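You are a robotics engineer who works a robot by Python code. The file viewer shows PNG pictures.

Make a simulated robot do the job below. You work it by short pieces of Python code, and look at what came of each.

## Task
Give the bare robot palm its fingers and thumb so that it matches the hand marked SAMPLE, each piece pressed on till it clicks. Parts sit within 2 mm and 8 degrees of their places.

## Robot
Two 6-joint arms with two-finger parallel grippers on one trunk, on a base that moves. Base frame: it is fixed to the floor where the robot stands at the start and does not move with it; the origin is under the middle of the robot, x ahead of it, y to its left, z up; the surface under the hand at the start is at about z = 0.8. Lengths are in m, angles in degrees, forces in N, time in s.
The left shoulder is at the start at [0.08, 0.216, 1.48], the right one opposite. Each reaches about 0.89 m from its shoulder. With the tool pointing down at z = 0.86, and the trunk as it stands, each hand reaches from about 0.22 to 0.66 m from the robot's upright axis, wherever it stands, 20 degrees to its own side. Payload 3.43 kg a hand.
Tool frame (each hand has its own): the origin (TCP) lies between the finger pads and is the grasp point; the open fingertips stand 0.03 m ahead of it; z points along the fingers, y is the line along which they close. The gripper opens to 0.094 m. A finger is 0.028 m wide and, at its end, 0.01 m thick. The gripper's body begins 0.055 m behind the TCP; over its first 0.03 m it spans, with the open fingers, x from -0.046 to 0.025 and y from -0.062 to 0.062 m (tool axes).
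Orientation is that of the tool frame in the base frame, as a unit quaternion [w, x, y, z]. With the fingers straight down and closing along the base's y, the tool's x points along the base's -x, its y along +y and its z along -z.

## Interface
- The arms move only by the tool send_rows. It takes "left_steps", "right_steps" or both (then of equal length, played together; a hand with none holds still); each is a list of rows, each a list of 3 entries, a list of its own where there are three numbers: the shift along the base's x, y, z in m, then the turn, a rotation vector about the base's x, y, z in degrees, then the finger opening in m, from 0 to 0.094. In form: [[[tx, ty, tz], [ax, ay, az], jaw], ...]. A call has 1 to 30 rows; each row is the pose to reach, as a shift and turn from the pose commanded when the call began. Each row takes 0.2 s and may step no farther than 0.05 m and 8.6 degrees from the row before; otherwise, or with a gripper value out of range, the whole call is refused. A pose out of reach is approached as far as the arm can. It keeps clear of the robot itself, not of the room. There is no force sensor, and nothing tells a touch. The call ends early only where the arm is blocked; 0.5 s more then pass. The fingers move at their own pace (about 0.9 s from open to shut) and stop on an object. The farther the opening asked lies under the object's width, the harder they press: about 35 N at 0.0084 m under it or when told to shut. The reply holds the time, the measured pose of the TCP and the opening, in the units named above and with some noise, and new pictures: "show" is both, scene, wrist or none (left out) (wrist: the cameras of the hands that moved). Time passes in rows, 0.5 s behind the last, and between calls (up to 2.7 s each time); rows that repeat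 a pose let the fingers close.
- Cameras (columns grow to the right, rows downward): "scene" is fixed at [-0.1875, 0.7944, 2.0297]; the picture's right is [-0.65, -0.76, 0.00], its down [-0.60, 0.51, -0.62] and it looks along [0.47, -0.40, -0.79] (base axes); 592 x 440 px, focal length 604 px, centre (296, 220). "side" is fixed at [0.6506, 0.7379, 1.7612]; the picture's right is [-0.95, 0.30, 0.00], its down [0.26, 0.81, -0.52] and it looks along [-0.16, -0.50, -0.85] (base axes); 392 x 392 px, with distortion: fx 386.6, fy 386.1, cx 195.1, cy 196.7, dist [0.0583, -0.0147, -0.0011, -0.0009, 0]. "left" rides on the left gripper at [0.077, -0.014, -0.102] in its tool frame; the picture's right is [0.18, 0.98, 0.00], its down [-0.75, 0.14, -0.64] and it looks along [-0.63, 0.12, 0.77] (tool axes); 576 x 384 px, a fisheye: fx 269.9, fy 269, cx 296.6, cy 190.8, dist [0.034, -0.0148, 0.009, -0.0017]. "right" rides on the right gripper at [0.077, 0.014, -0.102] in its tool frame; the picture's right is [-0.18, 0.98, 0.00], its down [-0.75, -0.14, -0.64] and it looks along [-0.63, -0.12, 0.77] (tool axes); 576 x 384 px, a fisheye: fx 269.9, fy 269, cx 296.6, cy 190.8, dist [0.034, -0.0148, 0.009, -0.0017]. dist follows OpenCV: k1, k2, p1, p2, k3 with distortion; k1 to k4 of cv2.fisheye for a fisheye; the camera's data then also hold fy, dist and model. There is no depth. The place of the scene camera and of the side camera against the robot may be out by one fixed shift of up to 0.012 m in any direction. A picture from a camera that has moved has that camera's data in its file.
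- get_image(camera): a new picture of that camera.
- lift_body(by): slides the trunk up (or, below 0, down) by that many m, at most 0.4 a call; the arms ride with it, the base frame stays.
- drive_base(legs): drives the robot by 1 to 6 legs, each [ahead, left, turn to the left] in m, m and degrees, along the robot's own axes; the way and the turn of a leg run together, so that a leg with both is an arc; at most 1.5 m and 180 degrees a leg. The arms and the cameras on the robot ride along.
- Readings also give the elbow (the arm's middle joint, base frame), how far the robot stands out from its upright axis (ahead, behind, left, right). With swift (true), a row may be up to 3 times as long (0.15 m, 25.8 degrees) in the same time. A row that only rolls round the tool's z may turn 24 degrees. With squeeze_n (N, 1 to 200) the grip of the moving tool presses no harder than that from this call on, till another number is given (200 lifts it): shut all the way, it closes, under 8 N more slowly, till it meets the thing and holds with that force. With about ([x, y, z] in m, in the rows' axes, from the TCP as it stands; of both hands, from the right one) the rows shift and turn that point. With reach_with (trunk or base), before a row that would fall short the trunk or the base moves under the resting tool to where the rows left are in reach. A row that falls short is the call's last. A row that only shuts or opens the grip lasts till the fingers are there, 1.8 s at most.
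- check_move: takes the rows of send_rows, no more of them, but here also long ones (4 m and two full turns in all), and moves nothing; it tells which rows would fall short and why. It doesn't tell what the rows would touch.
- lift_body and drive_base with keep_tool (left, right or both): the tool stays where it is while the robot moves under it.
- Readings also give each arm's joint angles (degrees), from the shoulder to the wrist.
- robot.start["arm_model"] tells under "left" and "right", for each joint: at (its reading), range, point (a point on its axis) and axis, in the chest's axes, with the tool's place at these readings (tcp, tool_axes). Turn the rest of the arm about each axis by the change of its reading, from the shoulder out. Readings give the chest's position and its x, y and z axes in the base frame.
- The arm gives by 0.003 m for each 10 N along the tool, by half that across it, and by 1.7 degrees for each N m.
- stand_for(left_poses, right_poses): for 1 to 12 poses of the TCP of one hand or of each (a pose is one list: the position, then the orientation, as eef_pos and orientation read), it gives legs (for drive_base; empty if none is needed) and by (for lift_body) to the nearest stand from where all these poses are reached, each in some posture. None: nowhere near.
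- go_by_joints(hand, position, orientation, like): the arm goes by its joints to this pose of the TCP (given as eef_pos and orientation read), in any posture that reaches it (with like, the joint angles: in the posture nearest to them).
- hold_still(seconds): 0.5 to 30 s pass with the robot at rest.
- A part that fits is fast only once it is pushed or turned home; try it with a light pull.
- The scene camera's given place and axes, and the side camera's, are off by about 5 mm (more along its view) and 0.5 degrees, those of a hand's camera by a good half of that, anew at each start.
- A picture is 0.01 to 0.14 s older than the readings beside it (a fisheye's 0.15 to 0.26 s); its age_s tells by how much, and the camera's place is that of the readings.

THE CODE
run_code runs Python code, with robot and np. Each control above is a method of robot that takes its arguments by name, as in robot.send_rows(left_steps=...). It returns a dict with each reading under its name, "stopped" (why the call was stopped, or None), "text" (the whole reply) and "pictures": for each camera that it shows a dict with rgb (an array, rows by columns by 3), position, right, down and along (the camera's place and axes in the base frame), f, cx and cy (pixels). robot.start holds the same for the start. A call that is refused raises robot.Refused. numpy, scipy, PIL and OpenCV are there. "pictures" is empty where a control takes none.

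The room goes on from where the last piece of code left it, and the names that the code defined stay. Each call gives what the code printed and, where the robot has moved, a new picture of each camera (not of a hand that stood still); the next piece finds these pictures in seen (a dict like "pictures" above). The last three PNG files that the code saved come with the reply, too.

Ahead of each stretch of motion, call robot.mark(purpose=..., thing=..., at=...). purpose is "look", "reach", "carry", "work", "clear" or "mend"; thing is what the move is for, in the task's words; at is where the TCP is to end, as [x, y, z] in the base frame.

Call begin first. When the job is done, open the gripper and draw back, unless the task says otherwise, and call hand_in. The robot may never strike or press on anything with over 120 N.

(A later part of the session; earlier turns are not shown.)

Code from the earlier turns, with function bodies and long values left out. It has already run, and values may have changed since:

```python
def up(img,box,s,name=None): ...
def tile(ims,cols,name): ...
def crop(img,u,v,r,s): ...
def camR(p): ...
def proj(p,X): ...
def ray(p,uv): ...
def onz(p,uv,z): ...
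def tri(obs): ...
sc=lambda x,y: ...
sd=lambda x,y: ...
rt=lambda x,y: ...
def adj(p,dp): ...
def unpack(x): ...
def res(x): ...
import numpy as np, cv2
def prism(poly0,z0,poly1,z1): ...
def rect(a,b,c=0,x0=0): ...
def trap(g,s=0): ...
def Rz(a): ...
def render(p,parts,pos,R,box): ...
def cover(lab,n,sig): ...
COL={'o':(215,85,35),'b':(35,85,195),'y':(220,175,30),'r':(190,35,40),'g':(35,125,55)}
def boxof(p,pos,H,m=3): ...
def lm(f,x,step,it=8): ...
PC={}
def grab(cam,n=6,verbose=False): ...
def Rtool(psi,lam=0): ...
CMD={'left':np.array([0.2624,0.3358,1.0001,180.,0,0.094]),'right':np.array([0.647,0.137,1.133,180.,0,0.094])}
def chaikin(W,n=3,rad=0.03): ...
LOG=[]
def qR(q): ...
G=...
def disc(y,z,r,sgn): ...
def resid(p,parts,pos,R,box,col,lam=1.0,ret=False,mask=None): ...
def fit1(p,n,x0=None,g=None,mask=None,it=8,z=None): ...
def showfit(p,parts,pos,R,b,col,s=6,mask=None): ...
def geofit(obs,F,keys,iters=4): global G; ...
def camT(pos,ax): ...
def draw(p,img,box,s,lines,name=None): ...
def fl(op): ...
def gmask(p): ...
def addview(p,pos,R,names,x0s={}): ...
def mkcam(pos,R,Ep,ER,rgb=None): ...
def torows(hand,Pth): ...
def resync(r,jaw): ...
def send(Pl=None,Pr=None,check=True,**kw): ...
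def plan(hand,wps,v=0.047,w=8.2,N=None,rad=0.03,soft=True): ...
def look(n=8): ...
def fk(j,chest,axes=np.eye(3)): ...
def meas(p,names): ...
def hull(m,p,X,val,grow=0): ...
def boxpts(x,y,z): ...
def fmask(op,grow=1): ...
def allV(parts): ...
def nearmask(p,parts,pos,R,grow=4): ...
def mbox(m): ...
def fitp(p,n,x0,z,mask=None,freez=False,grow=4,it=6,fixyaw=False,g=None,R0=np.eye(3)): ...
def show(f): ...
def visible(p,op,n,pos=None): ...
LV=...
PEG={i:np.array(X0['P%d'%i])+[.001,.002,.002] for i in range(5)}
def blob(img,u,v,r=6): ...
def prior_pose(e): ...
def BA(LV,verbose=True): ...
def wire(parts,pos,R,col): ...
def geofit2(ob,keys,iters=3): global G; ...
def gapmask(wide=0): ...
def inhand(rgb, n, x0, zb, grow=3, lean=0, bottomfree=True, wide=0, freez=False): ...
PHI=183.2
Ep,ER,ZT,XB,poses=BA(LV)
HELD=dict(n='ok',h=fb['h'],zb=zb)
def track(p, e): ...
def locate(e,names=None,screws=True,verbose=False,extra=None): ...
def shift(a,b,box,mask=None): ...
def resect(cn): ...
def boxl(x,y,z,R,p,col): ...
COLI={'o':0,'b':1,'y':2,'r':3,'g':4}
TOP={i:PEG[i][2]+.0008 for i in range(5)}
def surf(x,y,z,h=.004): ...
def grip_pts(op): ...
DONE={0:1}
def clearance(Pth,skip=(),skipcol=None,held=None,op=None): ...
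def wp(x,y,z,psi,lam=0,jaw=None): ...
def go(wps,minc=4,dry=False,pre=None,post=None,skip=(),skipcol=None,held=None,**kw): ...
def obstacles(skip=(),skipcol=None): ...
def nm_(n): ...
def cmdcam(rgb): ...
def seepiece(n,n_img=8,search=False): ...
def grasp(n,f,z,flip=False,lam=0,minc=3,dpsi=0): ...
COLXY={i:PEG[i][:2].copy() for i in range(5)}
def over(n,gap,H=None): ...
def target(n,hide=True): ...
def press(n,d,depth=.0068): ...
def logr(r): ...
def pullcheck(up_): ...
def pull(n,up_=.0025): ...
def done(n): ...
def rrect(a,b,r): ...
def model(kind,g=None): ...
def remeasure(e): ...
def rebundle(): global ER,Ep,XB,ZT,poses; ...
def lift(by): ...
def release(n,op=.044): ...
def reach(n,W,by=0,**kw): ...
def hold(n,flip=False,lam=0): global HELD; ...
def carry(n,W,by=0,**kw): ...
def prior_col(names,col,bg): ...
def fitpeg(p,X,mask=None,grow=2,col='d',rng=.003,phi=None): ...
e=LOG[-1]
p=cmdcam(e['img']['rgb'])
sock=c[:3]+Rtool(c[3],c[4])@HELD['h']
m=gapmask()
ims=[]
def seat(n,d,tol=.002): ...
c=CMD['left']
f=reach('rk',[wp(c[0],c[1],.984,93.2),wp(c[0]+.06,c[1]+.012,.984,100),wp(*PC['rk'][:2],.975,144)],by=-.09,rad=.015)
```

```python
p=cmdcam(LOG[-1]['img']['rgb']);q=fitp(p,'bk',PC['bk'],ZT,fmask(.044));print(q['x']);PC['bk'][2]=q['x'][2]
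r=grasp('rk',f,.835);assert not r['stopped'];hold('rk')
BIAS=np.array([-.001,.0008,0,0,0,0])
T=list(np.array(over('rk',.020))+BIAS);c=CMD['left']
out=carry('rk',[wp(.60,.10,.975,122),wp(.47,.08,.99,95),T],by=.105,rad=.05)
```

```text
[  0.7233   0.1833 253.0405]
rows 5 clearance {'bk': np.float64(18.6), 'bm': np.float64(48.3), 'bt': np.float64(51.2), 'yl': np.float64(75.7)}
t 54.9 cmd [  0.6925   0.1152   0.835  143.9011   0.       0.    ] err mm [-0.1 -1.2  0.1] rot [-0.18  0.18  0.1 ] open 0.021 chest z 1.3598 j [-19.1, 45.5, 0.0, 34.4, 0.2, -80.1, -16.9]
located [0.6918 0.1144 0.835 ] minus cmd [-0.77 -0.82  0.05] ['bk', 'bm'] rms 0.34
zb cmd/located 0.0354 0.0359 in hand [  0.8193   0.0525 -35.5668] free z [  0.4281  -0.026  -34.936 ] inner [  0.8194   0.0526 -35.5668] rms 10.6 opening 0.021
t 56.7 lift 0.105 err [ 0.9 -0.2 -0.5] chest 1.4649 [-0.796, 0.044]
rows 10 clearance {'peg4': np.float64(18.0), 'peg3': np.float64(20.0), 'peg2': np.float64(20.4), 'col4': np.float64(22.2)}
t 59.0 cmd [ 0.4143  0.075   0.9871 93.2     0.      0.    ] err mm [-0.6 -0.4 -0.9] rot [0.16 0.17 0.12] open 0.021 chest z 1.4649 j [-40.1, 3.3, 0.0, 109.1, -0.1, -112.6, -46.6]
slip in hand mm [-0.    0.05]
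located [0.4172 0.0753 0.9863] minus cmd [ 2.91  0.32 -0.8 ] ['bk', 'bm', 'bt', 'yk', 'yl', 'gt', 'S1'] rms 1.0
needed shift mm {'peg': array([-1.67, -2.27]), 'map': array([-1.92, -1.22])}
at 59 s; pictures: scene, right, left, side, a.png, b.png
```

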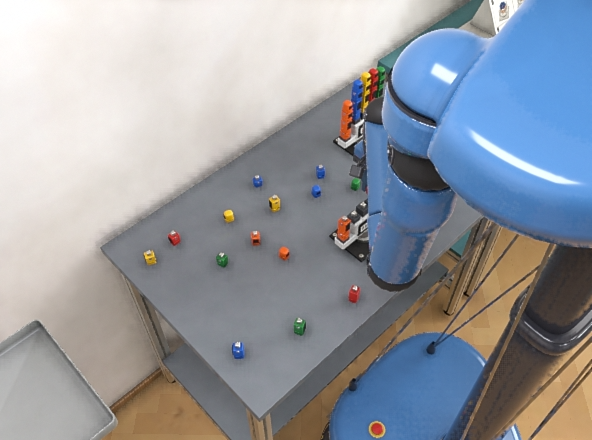

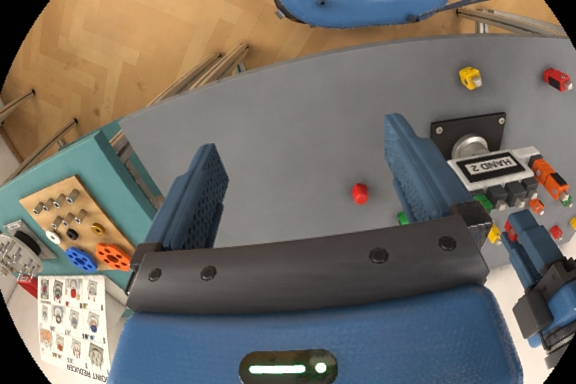

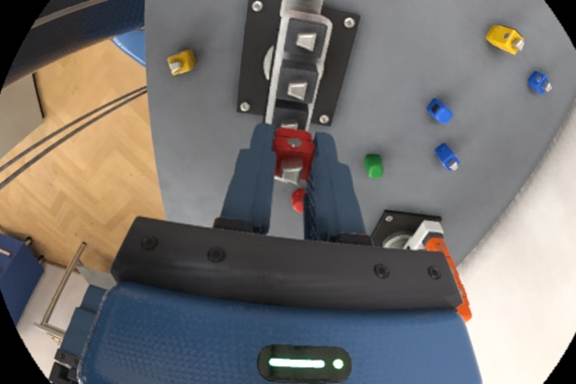

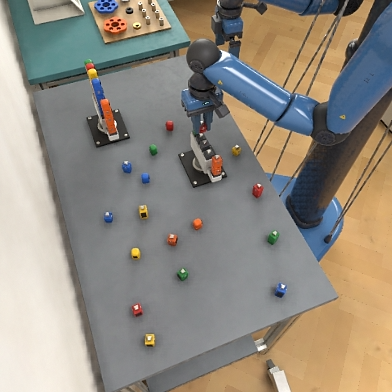

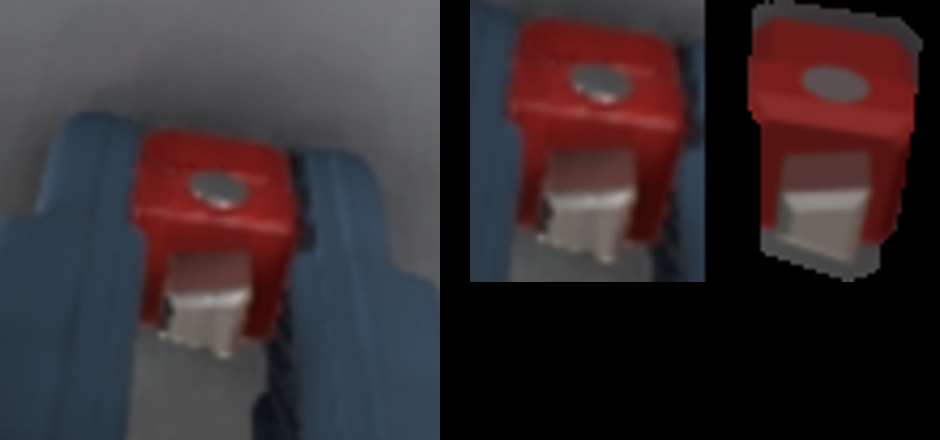

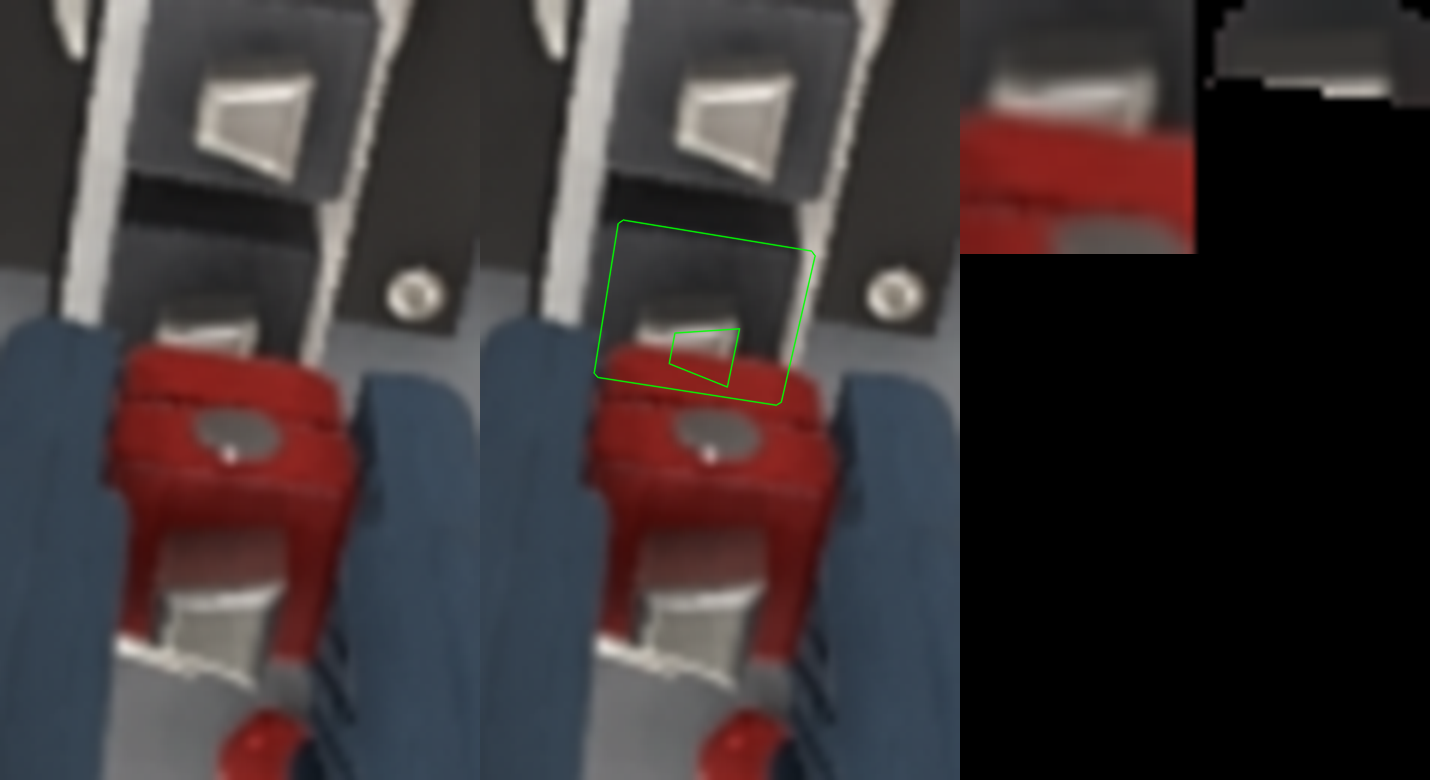

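```python
old=LOG[-1]['img'];new=grab('left',8)
print(shift(old['rgb'],new['rgb'],(275,70,320,110)),shift(old['rgb'],seen['left']['rgb'],(275,70,320,110)),old['position'],new['position'],seen['left']['position'],new['age_s'])
```

```text
[0.0028 0.003 ] [0.0012 0.0063] [0.3959 0.1503 1.0884] [0.3959 0.1503 1.0884] [0.3959 0.1503 1.0884] 0.203
at 59 s; pictures: none, as the robot has not moved
```

```python
def pegobs(e,p,m,cols):
    out={}
    for i in cols:
        if DONE.get(i,0)==4: continue
        X=np.r_[COLXY[i],TOP[i]];pm=nearmask(p,[t for t in model('d') if t[0]=='pgc'],X-[0,0,G['hp']+G['Hd']],Rz(np.radians(PHI)),0)
        if pm.sum()<30 or pm[0].any() or (pm*m).sum()<.9*pm.sum():continue
        occl=np.zeros_like(m)
        for k in range(5):
            if k!=i and np.linalg.norm(COLXY[k]-p['position'][:2])<np.linalg.norm(COLXY[i]-p['position'][:2]) and np.linalg.norm(COLXY[k]-COLXY[i])<np.linalg.norm(COLXY[i]-p['position'][:2]):
                hull(occl,p,boxpts([-.012,.012],[-.010,.010],[-.06,0])@Rz(np.radians(PHI)).T+np.r_[COLXY[k],TOP[k]-(0 if DONE.get(k,0)==4 else G['hp'])],1,1)
                hull(occl,p,boxpts([-.005,.005],[-.0055,.0055],[-.01,0])@Rz(np.radians(PHI)).T+np.r_[COLXY[k],TOP[k]],1,1)
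        if (pm*occl).sum()>.1*pm.sum():continue
        g=fitpeg(p,X,m*(1-occl),col='d' if DONE.get(i,0)==0 else 'obyrg'[i]);out[i]=np.round((g['top']-X)[:2]*1000,2)
    return out
_target=target
def target(n):
    out=_target(n);e=LOG[-1];H=HELD;c=CMD['left'];i=COLI[n[0]];p=cmdcam(e['img']['rgb']);sock=c[:3]+Rtool(c[3],c[4])@H['h']
    m=gapmask(0 if n[1]=='k' else 1);hull(m,p,allV(model(n[1]))@Rz(np.radians(PHI)).T+sock,0,2)
    nb=pegobs(e,p,m,[k for k in range(5) if k!=i]);base=(COLXY[i]-sock[:2])*1000
    print('by neighbours',{k:np.round(v+base,2) for k,v in nb.items()});return out
c=CMD['left'];q=wp(c[0]+.0007,c[1]-.0012,c[2]-.008,c[3],0,0)
r=send(np.array([q,q,q]));out=target('rk')
```

```text
t 59.7 cmd [ 0.415   0.0738  0.9791 93.2     0.      0.    ] err mm [ 0.3 -2.1 -1.7] rot [0.16 0.17 0.12] open 0.021 chest z 1.4649 j [-40.2, 3.2, 0.0, 107.7, 0.0, -111.2, -46.4]
slip in hand mm [-0.06  0.1 ]
located [0.415  0.0733 0.978 ] minus cmd [ 0.04 -0.49 -1.03] ['bk', 'bm', 'bt', 'yk', 'yl', 'gt', 'S1'] rms 0.57
needed shift mm {'map': array([0.34, 0.78])}
by neighbours {1: array([0.44, 0.46]), 2: array([0.38, 0.46])}
at 60 s; pictures: scene, left, side, b.png
```

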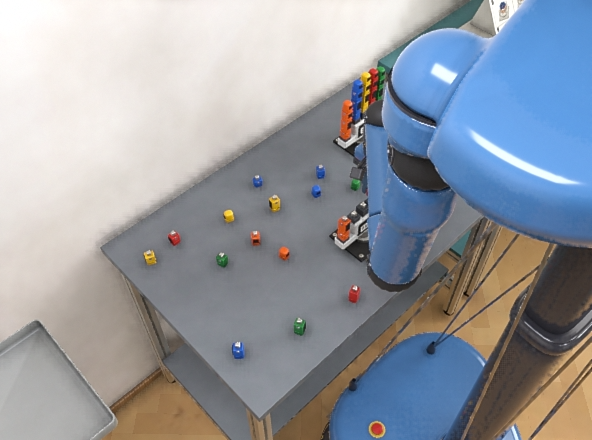

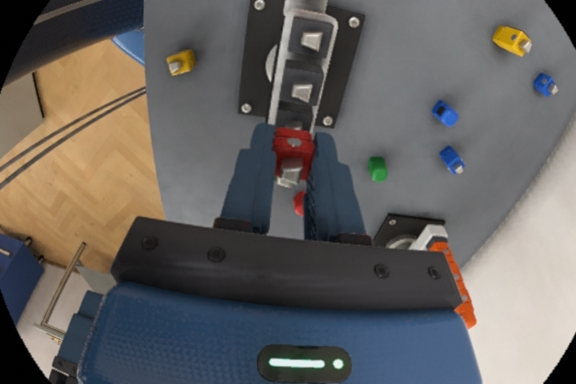

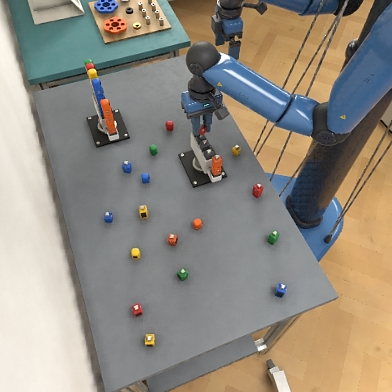

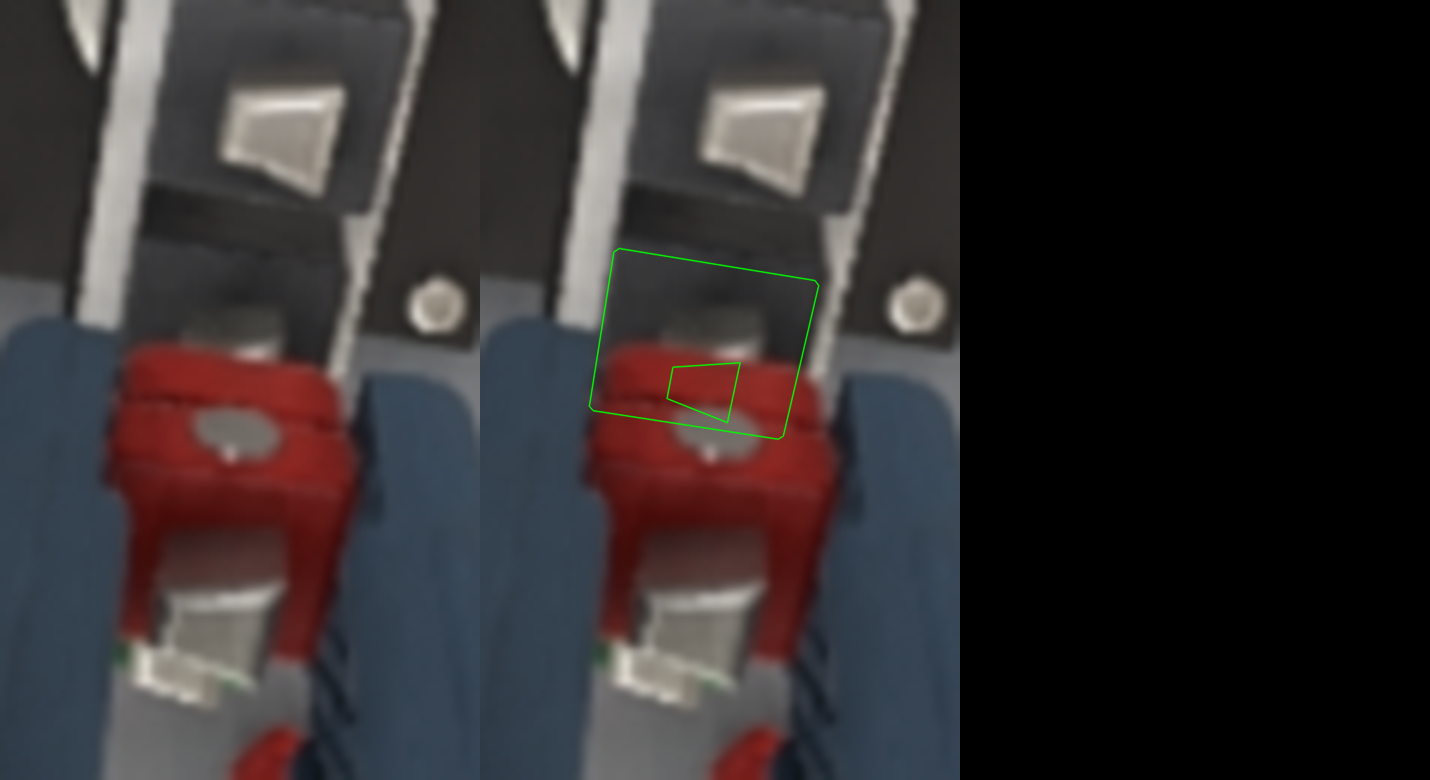

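```python
seat('rk',(.4,.6))
```

```text
clearance {'col2': np.float64(3.7), 'col4': np.float64(7.1), 'peg2': np.float64(10.3), 'peg4': np.float64(12.9)}
t 61.1 cmd [ 0.4154  0.0744  0.9517 93.2     0.      0.    ] err mm [-0.9 -1.7  4.4] rot [0.16 0.17 0.12] open 0.021 chest z 1.4641 j [-39.9, 2.6, 0.0, 104.2, 0.1, -107.2, -46.7]
located [0.4154 0.0732 0.9561] minus cmd [-0.01 -1.24  4.4 ] ['bm', 'bt', 'yk', 'yl', 'gt', 'S1'] rms 0.78
slip in hand [0.   0.11] underside at [0.4154 0.0724 0.9205] expected z 0.9219 force ~ 18.1
t 62.0 cmd [ 0.4154  0.0744  0.9596 93.2     0.      0.    ] err mm [-0.1 -1.3  0.5] rot [0.16 0.17 0.12] open 0.021 chest z 1.4643 j [-40.1, 2.6, 0.0, 105.0, 0.0, -107.8, -46.5]
located [0.4152 0.0733 0.9561] minus cmd [-0.16 -1.12 -3.54] ['bk', 'bm', 'bt', 'yk', 'yl', 'gt', 'S1'] rms 1.12
hand rose mm -0.01 of 2.5  picture shift below/held [0.01 0.01] [0.01 0.01]
at 62 s; pictures: scene, left, side, a.png
```

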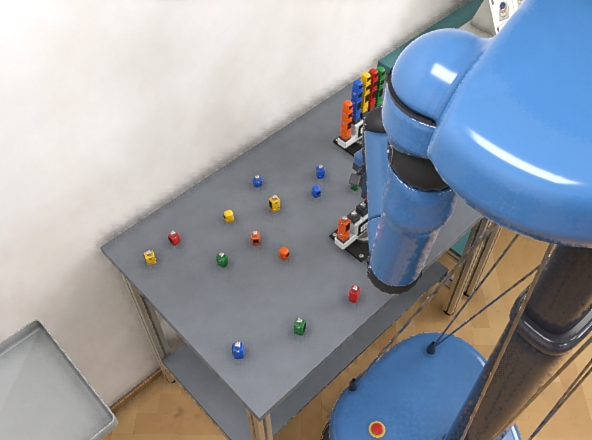

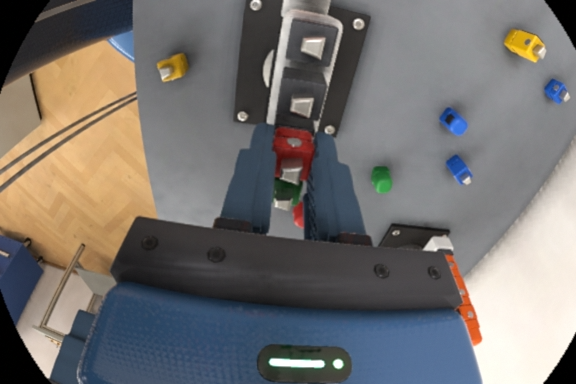

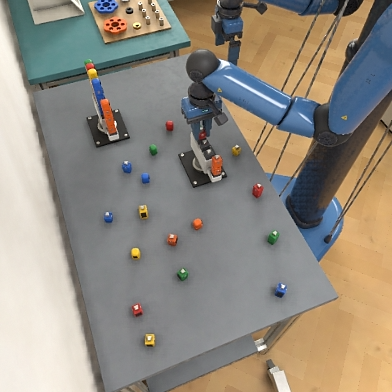

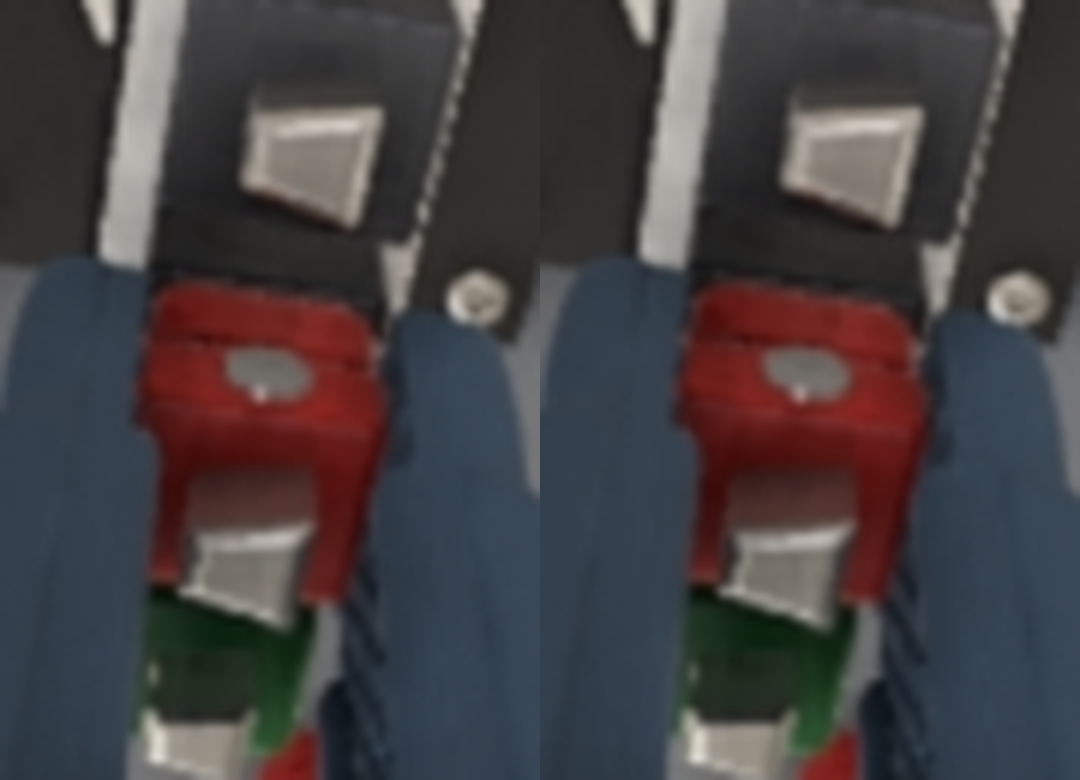

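```python
for e in LOG[-3:]:print(fk(e['j'],e['chest'])[0],e['pos'],e['cmd'][:3],e['img']['position'])
r=robot.hold_still(seconds=.5);logr(r);print(r['time'],r['left_eef_pos'],r['left_joint angles'],fk(r['left_joint angles'],r['chest position'])[0]);pullcheck(.0025)
```

```text
[0.4142 0.0734 0.9791] [0.4153 0.0717 0.9774] [0.415  0.0738 0.9791] [0.3963 0.1485 1.0802]
[0.4141 0.0739 0.9553] [0.4145 0.0727 0.9561] [0.4154 0.0744 0.9517] [0.3968 0.1491 1.0585]
[0.4152 0.0738 0.9599] [0.4153 0.0731 0.9601] [0.4154 0.0744 0.9596] [0.396  0.1495 1.0612]
62.5 [0.4156, 0.0729, 0.9599] [-40.1, 2.6, 0.0, 104.9, 0.0, -107.8, -46.5] [0.4153 0.0737 0.9593]
located [0.4155 0.0734 0.9589] minus cmd [ 0.12 -1.04 -0.74] ['bk', 'bm', 'bt', 'yk', 'yl', 'gt', 'S1'] rms 0.64
hand rose mm 2.79 of 2.5  picture shift below/held [-0.07 -2.26] [0.01 0.01]
at 62 s; pictures: scene, side, a.png
```

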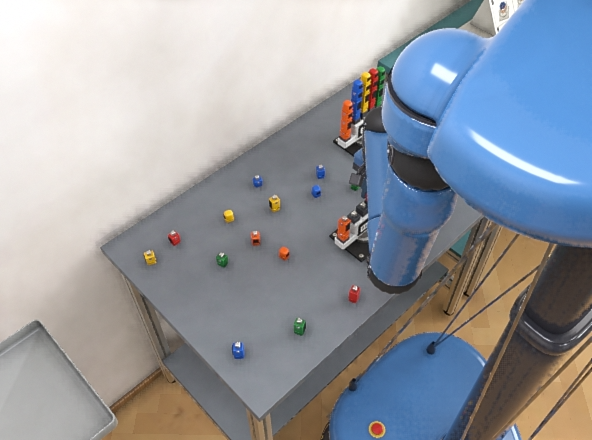

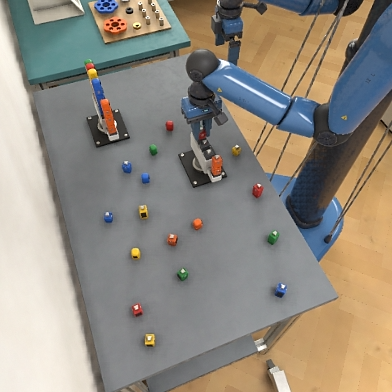

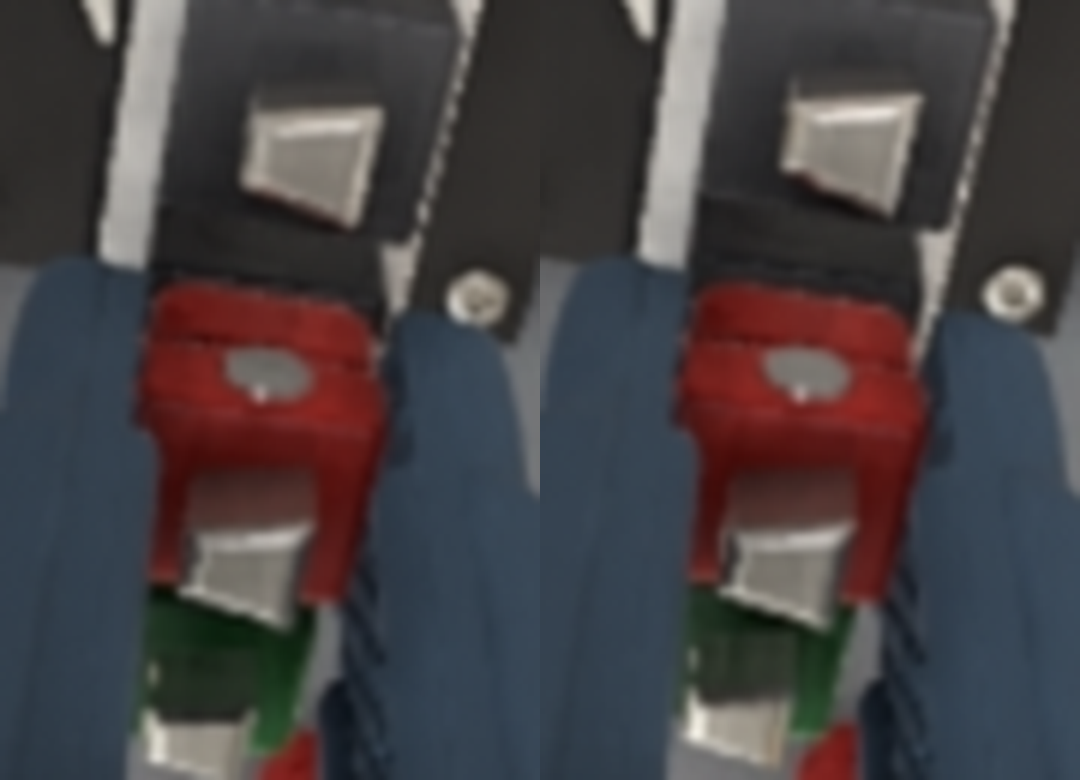

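```python
H=HELD;c=CMD['left'];H['off']=-.00074;zs=H['press']['P'][0][2]-H['off'];x,y=H['xy']
robot.mark(purpose='mend',thing=nm_('rk'),at=[float(x),float(y),float(zs)])
rows=[wp(x,y,zs+d,c[3],0,0) for d in(.009,.015,.016,.012,.007,.002,-.004,-.008,-.008)]
r=send(np.array(rows));look(10);pos,R=locate(LOG[-1],verbose=True);H['press']=LOG[-1];H['seat']=pos+R@H['h'];print(H['seat'],(pos[2]-H['off']-CMD['left'][2])/.0003)
def pull(n,up_=.0015):
    H=HELD;c=CMD['left'];z=H['press']['P'][0][2]-H['off']+up_
    robot.mark(purpose='work',thing=nm_(n),at=[float(H['xy'][0]),float(H['xy'][1]),float(z)])
    q=wp(*(np.array(H['xy'])-H['lat']*up_),z,c[3],c[4],0)
    r=send(np.array([wp(*H['xy'],z-up_,c[3],c[4],0),q,q,q,q]));pullcheck(up_)
    print('fk rise',round((fk(LOG[-1]['j'],LOG[-1]['chest'])[0][2]-fk(H['press']['j'],H['press']['chest'])[0][2])*1000,1),'reading rise',round((LOG[-1]['pos'][2]-H['press']['pos'][2])*1000,1));return r
r=pull('rk')
```

```text
t 64.3 cmd [ 0.4154  0.0744  0.9489 93.2     0.      0.    ] err mm [-0.1 -1.2  7.2] rot [-0.    0.16  0.12] open 0.021 chest z 1.4642 j [-39.9, 2.6, 0.0, 104.3, 0.1, -107.1, -46.7]
located [0.4154 0.0735 0.9561] minus cmd [-0.   -0.92  7.28] ['bm', 'bt', 'yk', 'yl', 'gt', 'S1'] rms 0.67
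[0.4154 0.0727 0.9206] 26.748881533353494
t 65.4 cmd [ 0.4154  0.0744  0.9584 93.2     0.      0.    ] err mm [ 0.  -1.2 -2.2] rot [-0.01  0.32  0.12] open 0.021 chest z 1.4638 j [-40.0, 2.3, 0.0, 104.7, 0.2, -107.3, -46.6]
located [0.4155 0.0735 0.9562] minus cmd [ 0.08 -0.93 -2.17] ['bm', 'bt', 'yk', 'yl', 'gt', 'S1'] rms 0.66
hand rose mm 0.07 of 1.5  picture shift below/held [0.   0.01] [-0.    0.02]
fk rise -0.1 reading rise 0.1
at 65 s; pictures: scene, side, a.png
```

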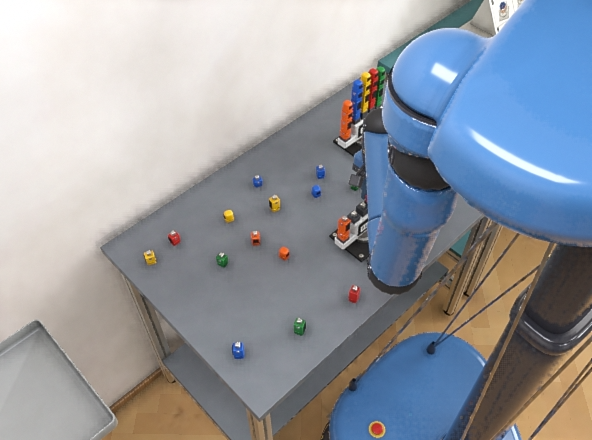

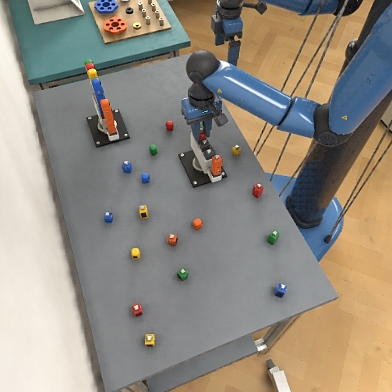

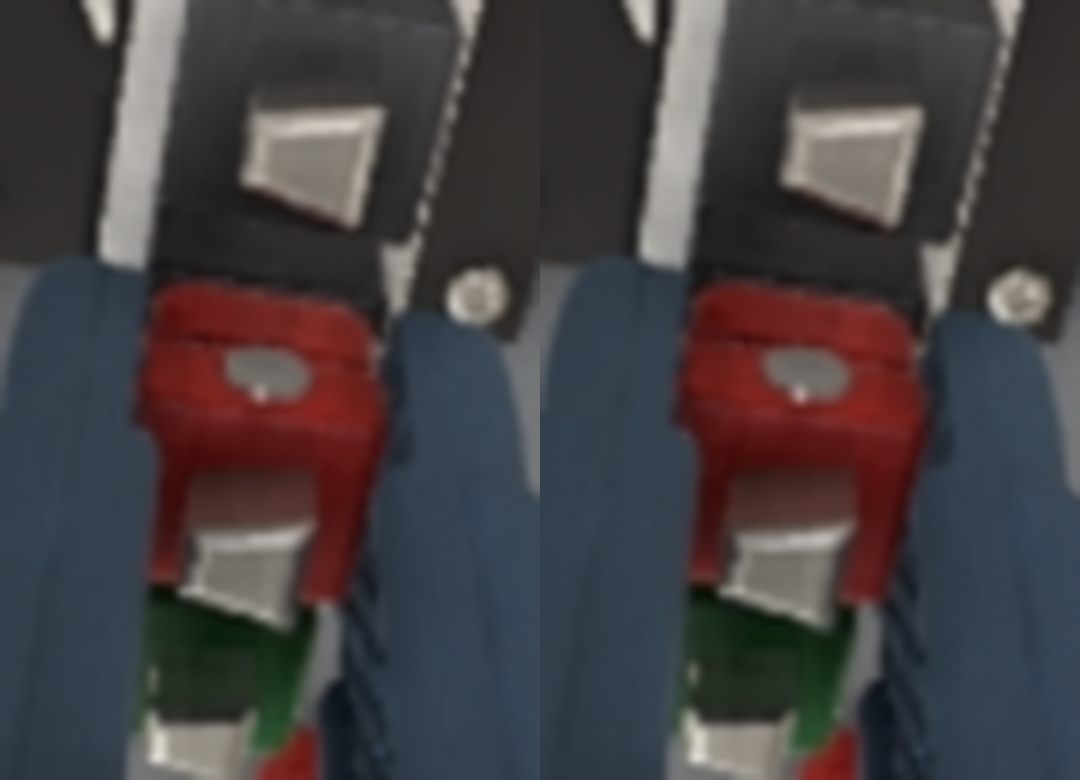

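```python
def release(n,op=.044):
    c=CMD['left'].copy();H=HELD;c[:2]=H['xy'];c[2]=H['press']['P'][0][2]-H['off']-.0005
    robot.mark(purpose='clear',thing=nm_(n),at=[float(x) for x in c[:3]])
    return send(np.array([np.r_[c[:5],0],np.r_[c[:5],op]]))
done('rk');release('rk');c=CMD['left']
f=reach('yk',[wp(c[0],c[1],.992,93.2),wp(c[0]-.055,c[1],.99,96),wp(.305,.071,.94,112),wp(*PC['yk'][:2],.885,114)],rad=.015)
```

```text
column 3 top 0.9522 [('rk', False, array([0.4154, 0.0727]))]
t 66.3 cmd [ 0.4154  0.0744  0.9564 93.2     0.      0.044 ] err mm [0.1 0.5 0.1] rot [-0.01  0.32  0.12] open 0.0439 chest z 1.4641 j [-39.8, 2.3, 0.0, 104.7, 0.1, -107.2, -46.8]
rows 8 clearance {'peg3': np.float64(4.7), 'col3': np.float64(7.1), 'col2': np.float64(11.5), 'col4': np.float64(11.6)}
t 68.2 cmd [  0.2975   0.0711   0.885  114.       0.       0.044 ] err mm [ 0.6  0.2 -0.2] rot [ 0.22  0.13 -0.01] open 0.0439 chest z 1.4641 j [-55.8, -10.6, 0.0, 105.2, 0.1, -94.9, -10.2]
yk seen at [ 0.2976  0.0717 21.9382] map [ 0.2975  0.0711 25.415 ] rms 9.8
at 68 s; pictures: scene, left, side, a.png
```

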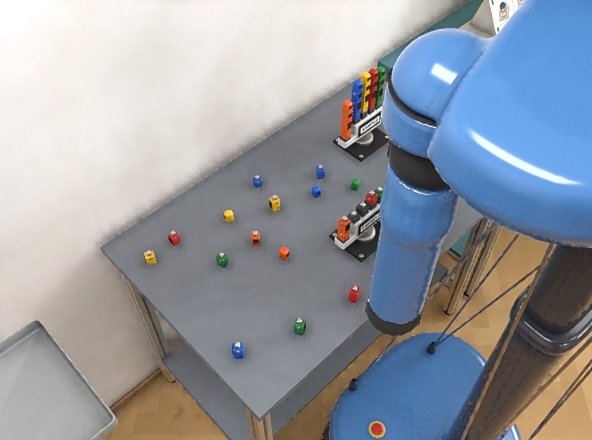

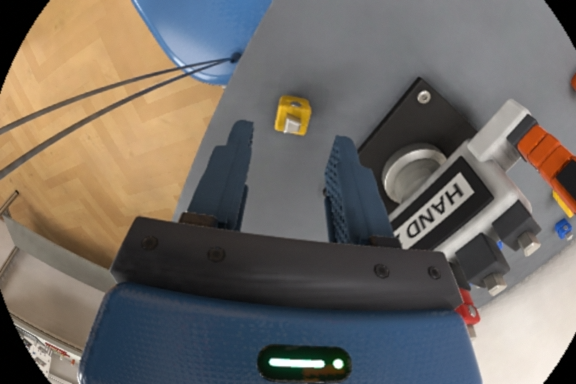

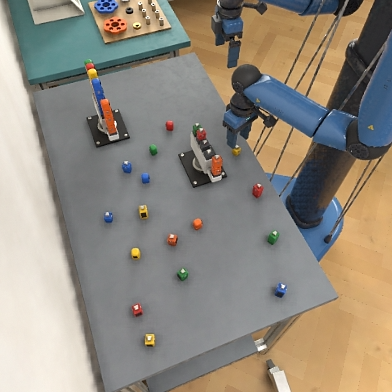

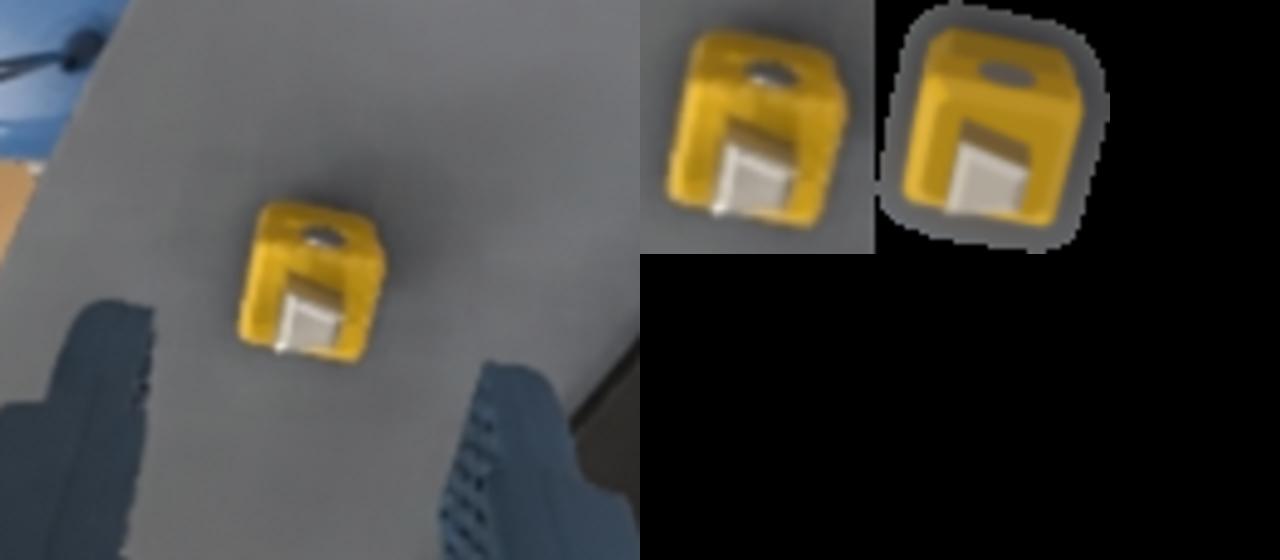

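```python
def carry(n,W,by=0,**kw):
    robot.mark(purpose='carry',thing=nm_(n),at=[float(x) for x in W[-1][:3]])
    if by:lift(by)
    r=go(W,held=HELD,post=[W[-1]],**kw)
    if not r['stopped']: return target(n)
r=grasp('yk',f,.835,flip=True);assert not r['stopped'];hold('yk',flip=True)
T=over('yk',.022);c=CMD['left']
out=carry('yk',[wp(c[0]+.004,c[1]+.003,.89,125),wp(.335,.09,.97,205),wp(.375,.10,.993,262),T],rad=.04)
```

```text
rows 5 clearance {'palm': np.float64(37.9), 'col4': np.float64(41.0), 'col3': np.float64(41.8), 'peg4': np.float64(48.4)}
t 70.3 cmd [  0.2976   0.0717   0.835  111.9382   0.       0.    ] err mm [ 1.1 -1.3  0. ] rot [0.29 0.22 0.08] open 0.0212 chest z 1.4641 j [-55.7, -9.5, 0.0, 95.2, 0.1, -86.0, -12.3]
located [0.2989 0.0695 0.8344] minus cmd [ 1.31 -2.2  -0.56] ['bm', 'bt', 'S0', 'S1'] rms 7.13
zb cmd/located 0.0354 0.0353 in hand [ -0.2215  -0.1544 -35.3348] free z [ -0.4654  -0.1868 -34.9331] inner [ -0.2238  -0.157  -35.3348] rms 10.8 opening 0.0212
rows 24 clearance {'peg3': np.float64(12.0), 'col3': np.float64(16.8), 'peg2': np.float64(22.0), 'col2': np.float64(31.5)}
t 75.4 cmd [  0.4138   0.1023   0.9926 273.2      0.       0.    ] err mm [-0.8 -1.1 -0.8] rot [-0.16 -0.17  0.2 ] open 0.0212 chest z 1.4641 j [-36.7, 0.7, 0.0, 113.2, 0.1, -113.7, 130.2]
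slip in hand mm [-0.44  0.15]
located [0.4139 0.0989 0.9934] minus cmd [ 0.15 -3.42  0.78] ['bk', 'bt', 'rm', 'yl', 'yt', 'om', 'S0', 'S1'] rms 0.88
needed shift mm {'peg': array([-0.3 ,  3.64]), 'map': array([-0.23,  3.5 ])}
by neighbours {0: array([-0.39,  3.16]), 3: array([-0.27,  3.31]), 4: array([-0.54,  4.17])}
at 75 s; pictures: scene, left, side, a.png, b.png
```

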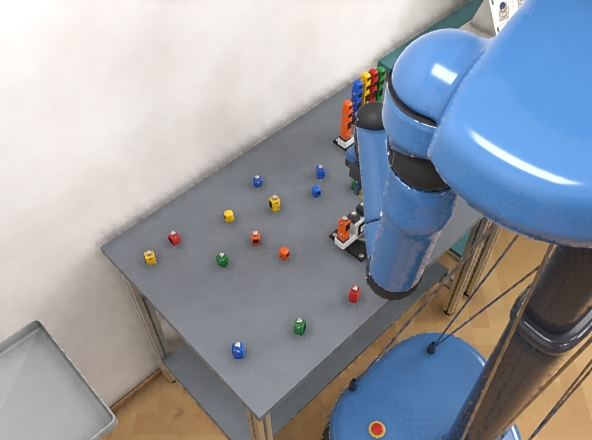

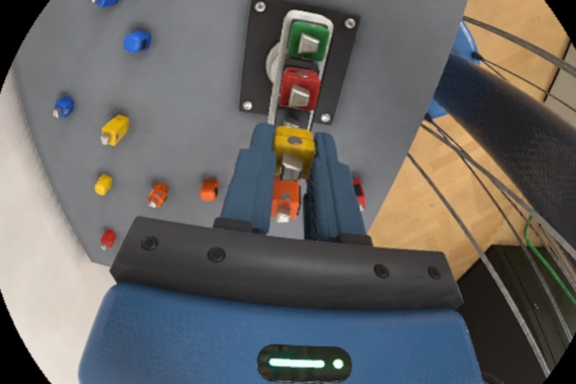

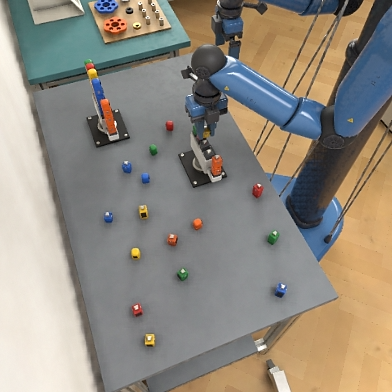

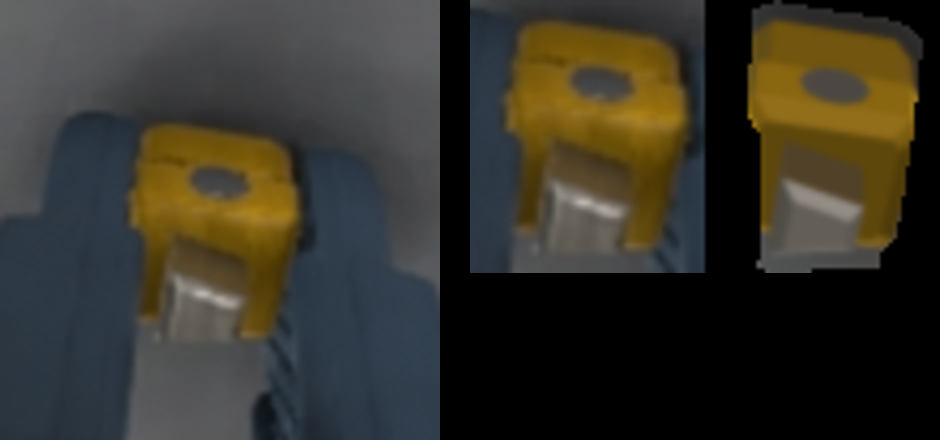

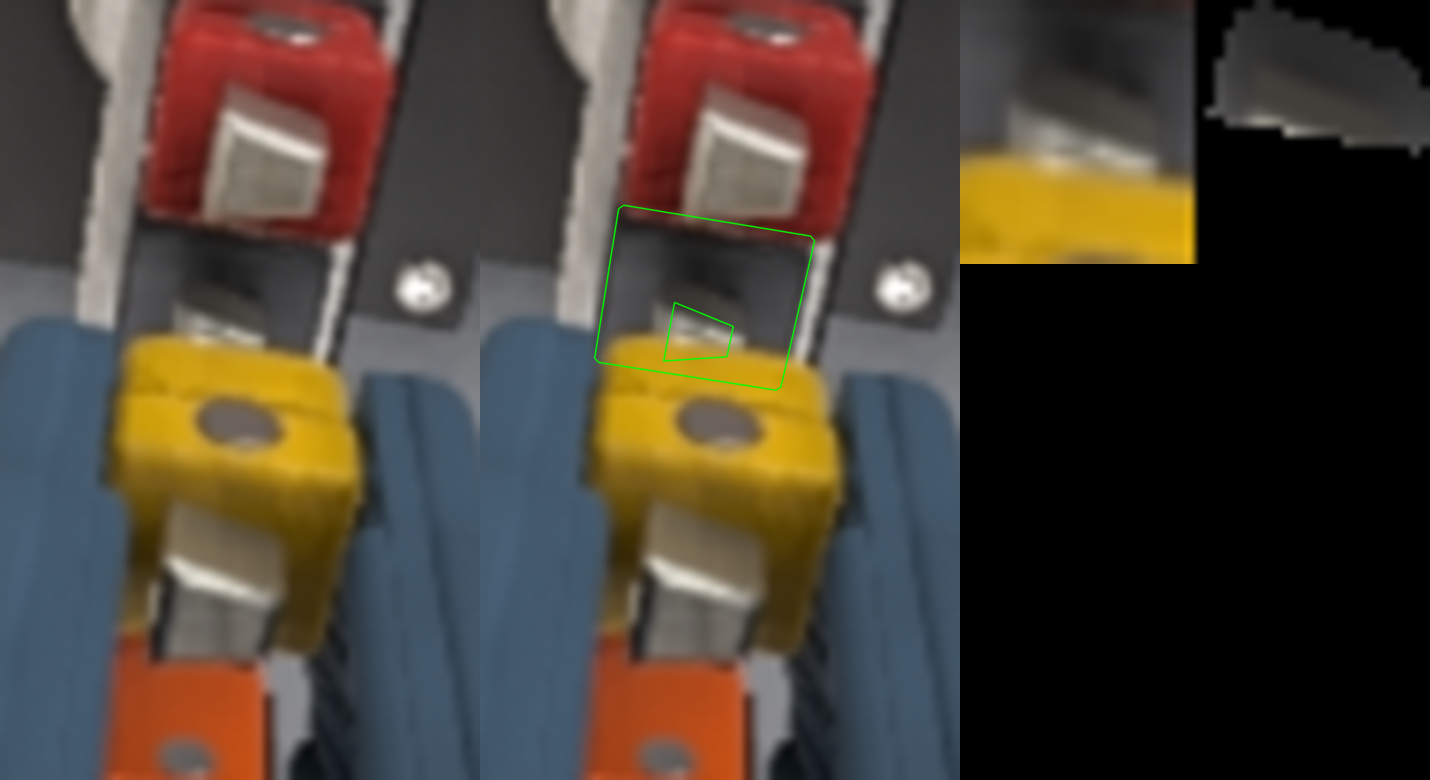

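```python
hovF=LOG[-1]
_press=press
def press(n,d,depth=.0075): return _press(n,d,depth)
TOP[2]-=.0007
seat('yk',(-.3,3.4))
```

```text
clearance {'col1': np.float64(4.7), 'col3': np.float64(8.3), 'peg1': np.float64(8.4), 'peg3': np.float64(13.6)}
t 76.9 cmd [  0.4135   0.1057   0.952  273.2      0.       0.    ] err mm [ 0.7 -0.9  7.5] rot [-0.32 -0.17  0.04] open 0.0212 chest z 1.4666 j [-36.1, -0.8, 0.0, 108.8, 0.1, -107.7, 129.5]
located [0.4136 0.1029 0.9604] minus cmd [ 0.1  -2.78  8.39] ['bk', 'bt', 'rm', 'yl', 'yt', 'S1'] rms 0.91
slip in hand [-0.43  0.15] underside at [0.4139 0.1025 0.9251] expected z 0.925 force ~ 25.3
t 78.0 cmd [  0.4135   0.1057   0.9611 273.2      0.       0.    ] err mm [ 0.8 -0.9 -1.6] rot [-0.24 -0.09  0.04] open 0.0212 chest z 1.4639 j [-36.2, -1.0, 0.0, 109.2, 0.1, -107.9, 129.6]
located [0.4138 0.1029 0.9605] minus cmd [ 0.36 -2.76 -0.58] ['bk', 'bt', 'rm', 'yl', 'yt', 'S1'] rms 0.96
hand rose mm 0.14 of 1.5  picture shift below/held [-0.    0.06] [0.02 0.01]
fk rise -1.7 reading rise 0.0
at 78 s; pictures: scene, left, side, a.png
```

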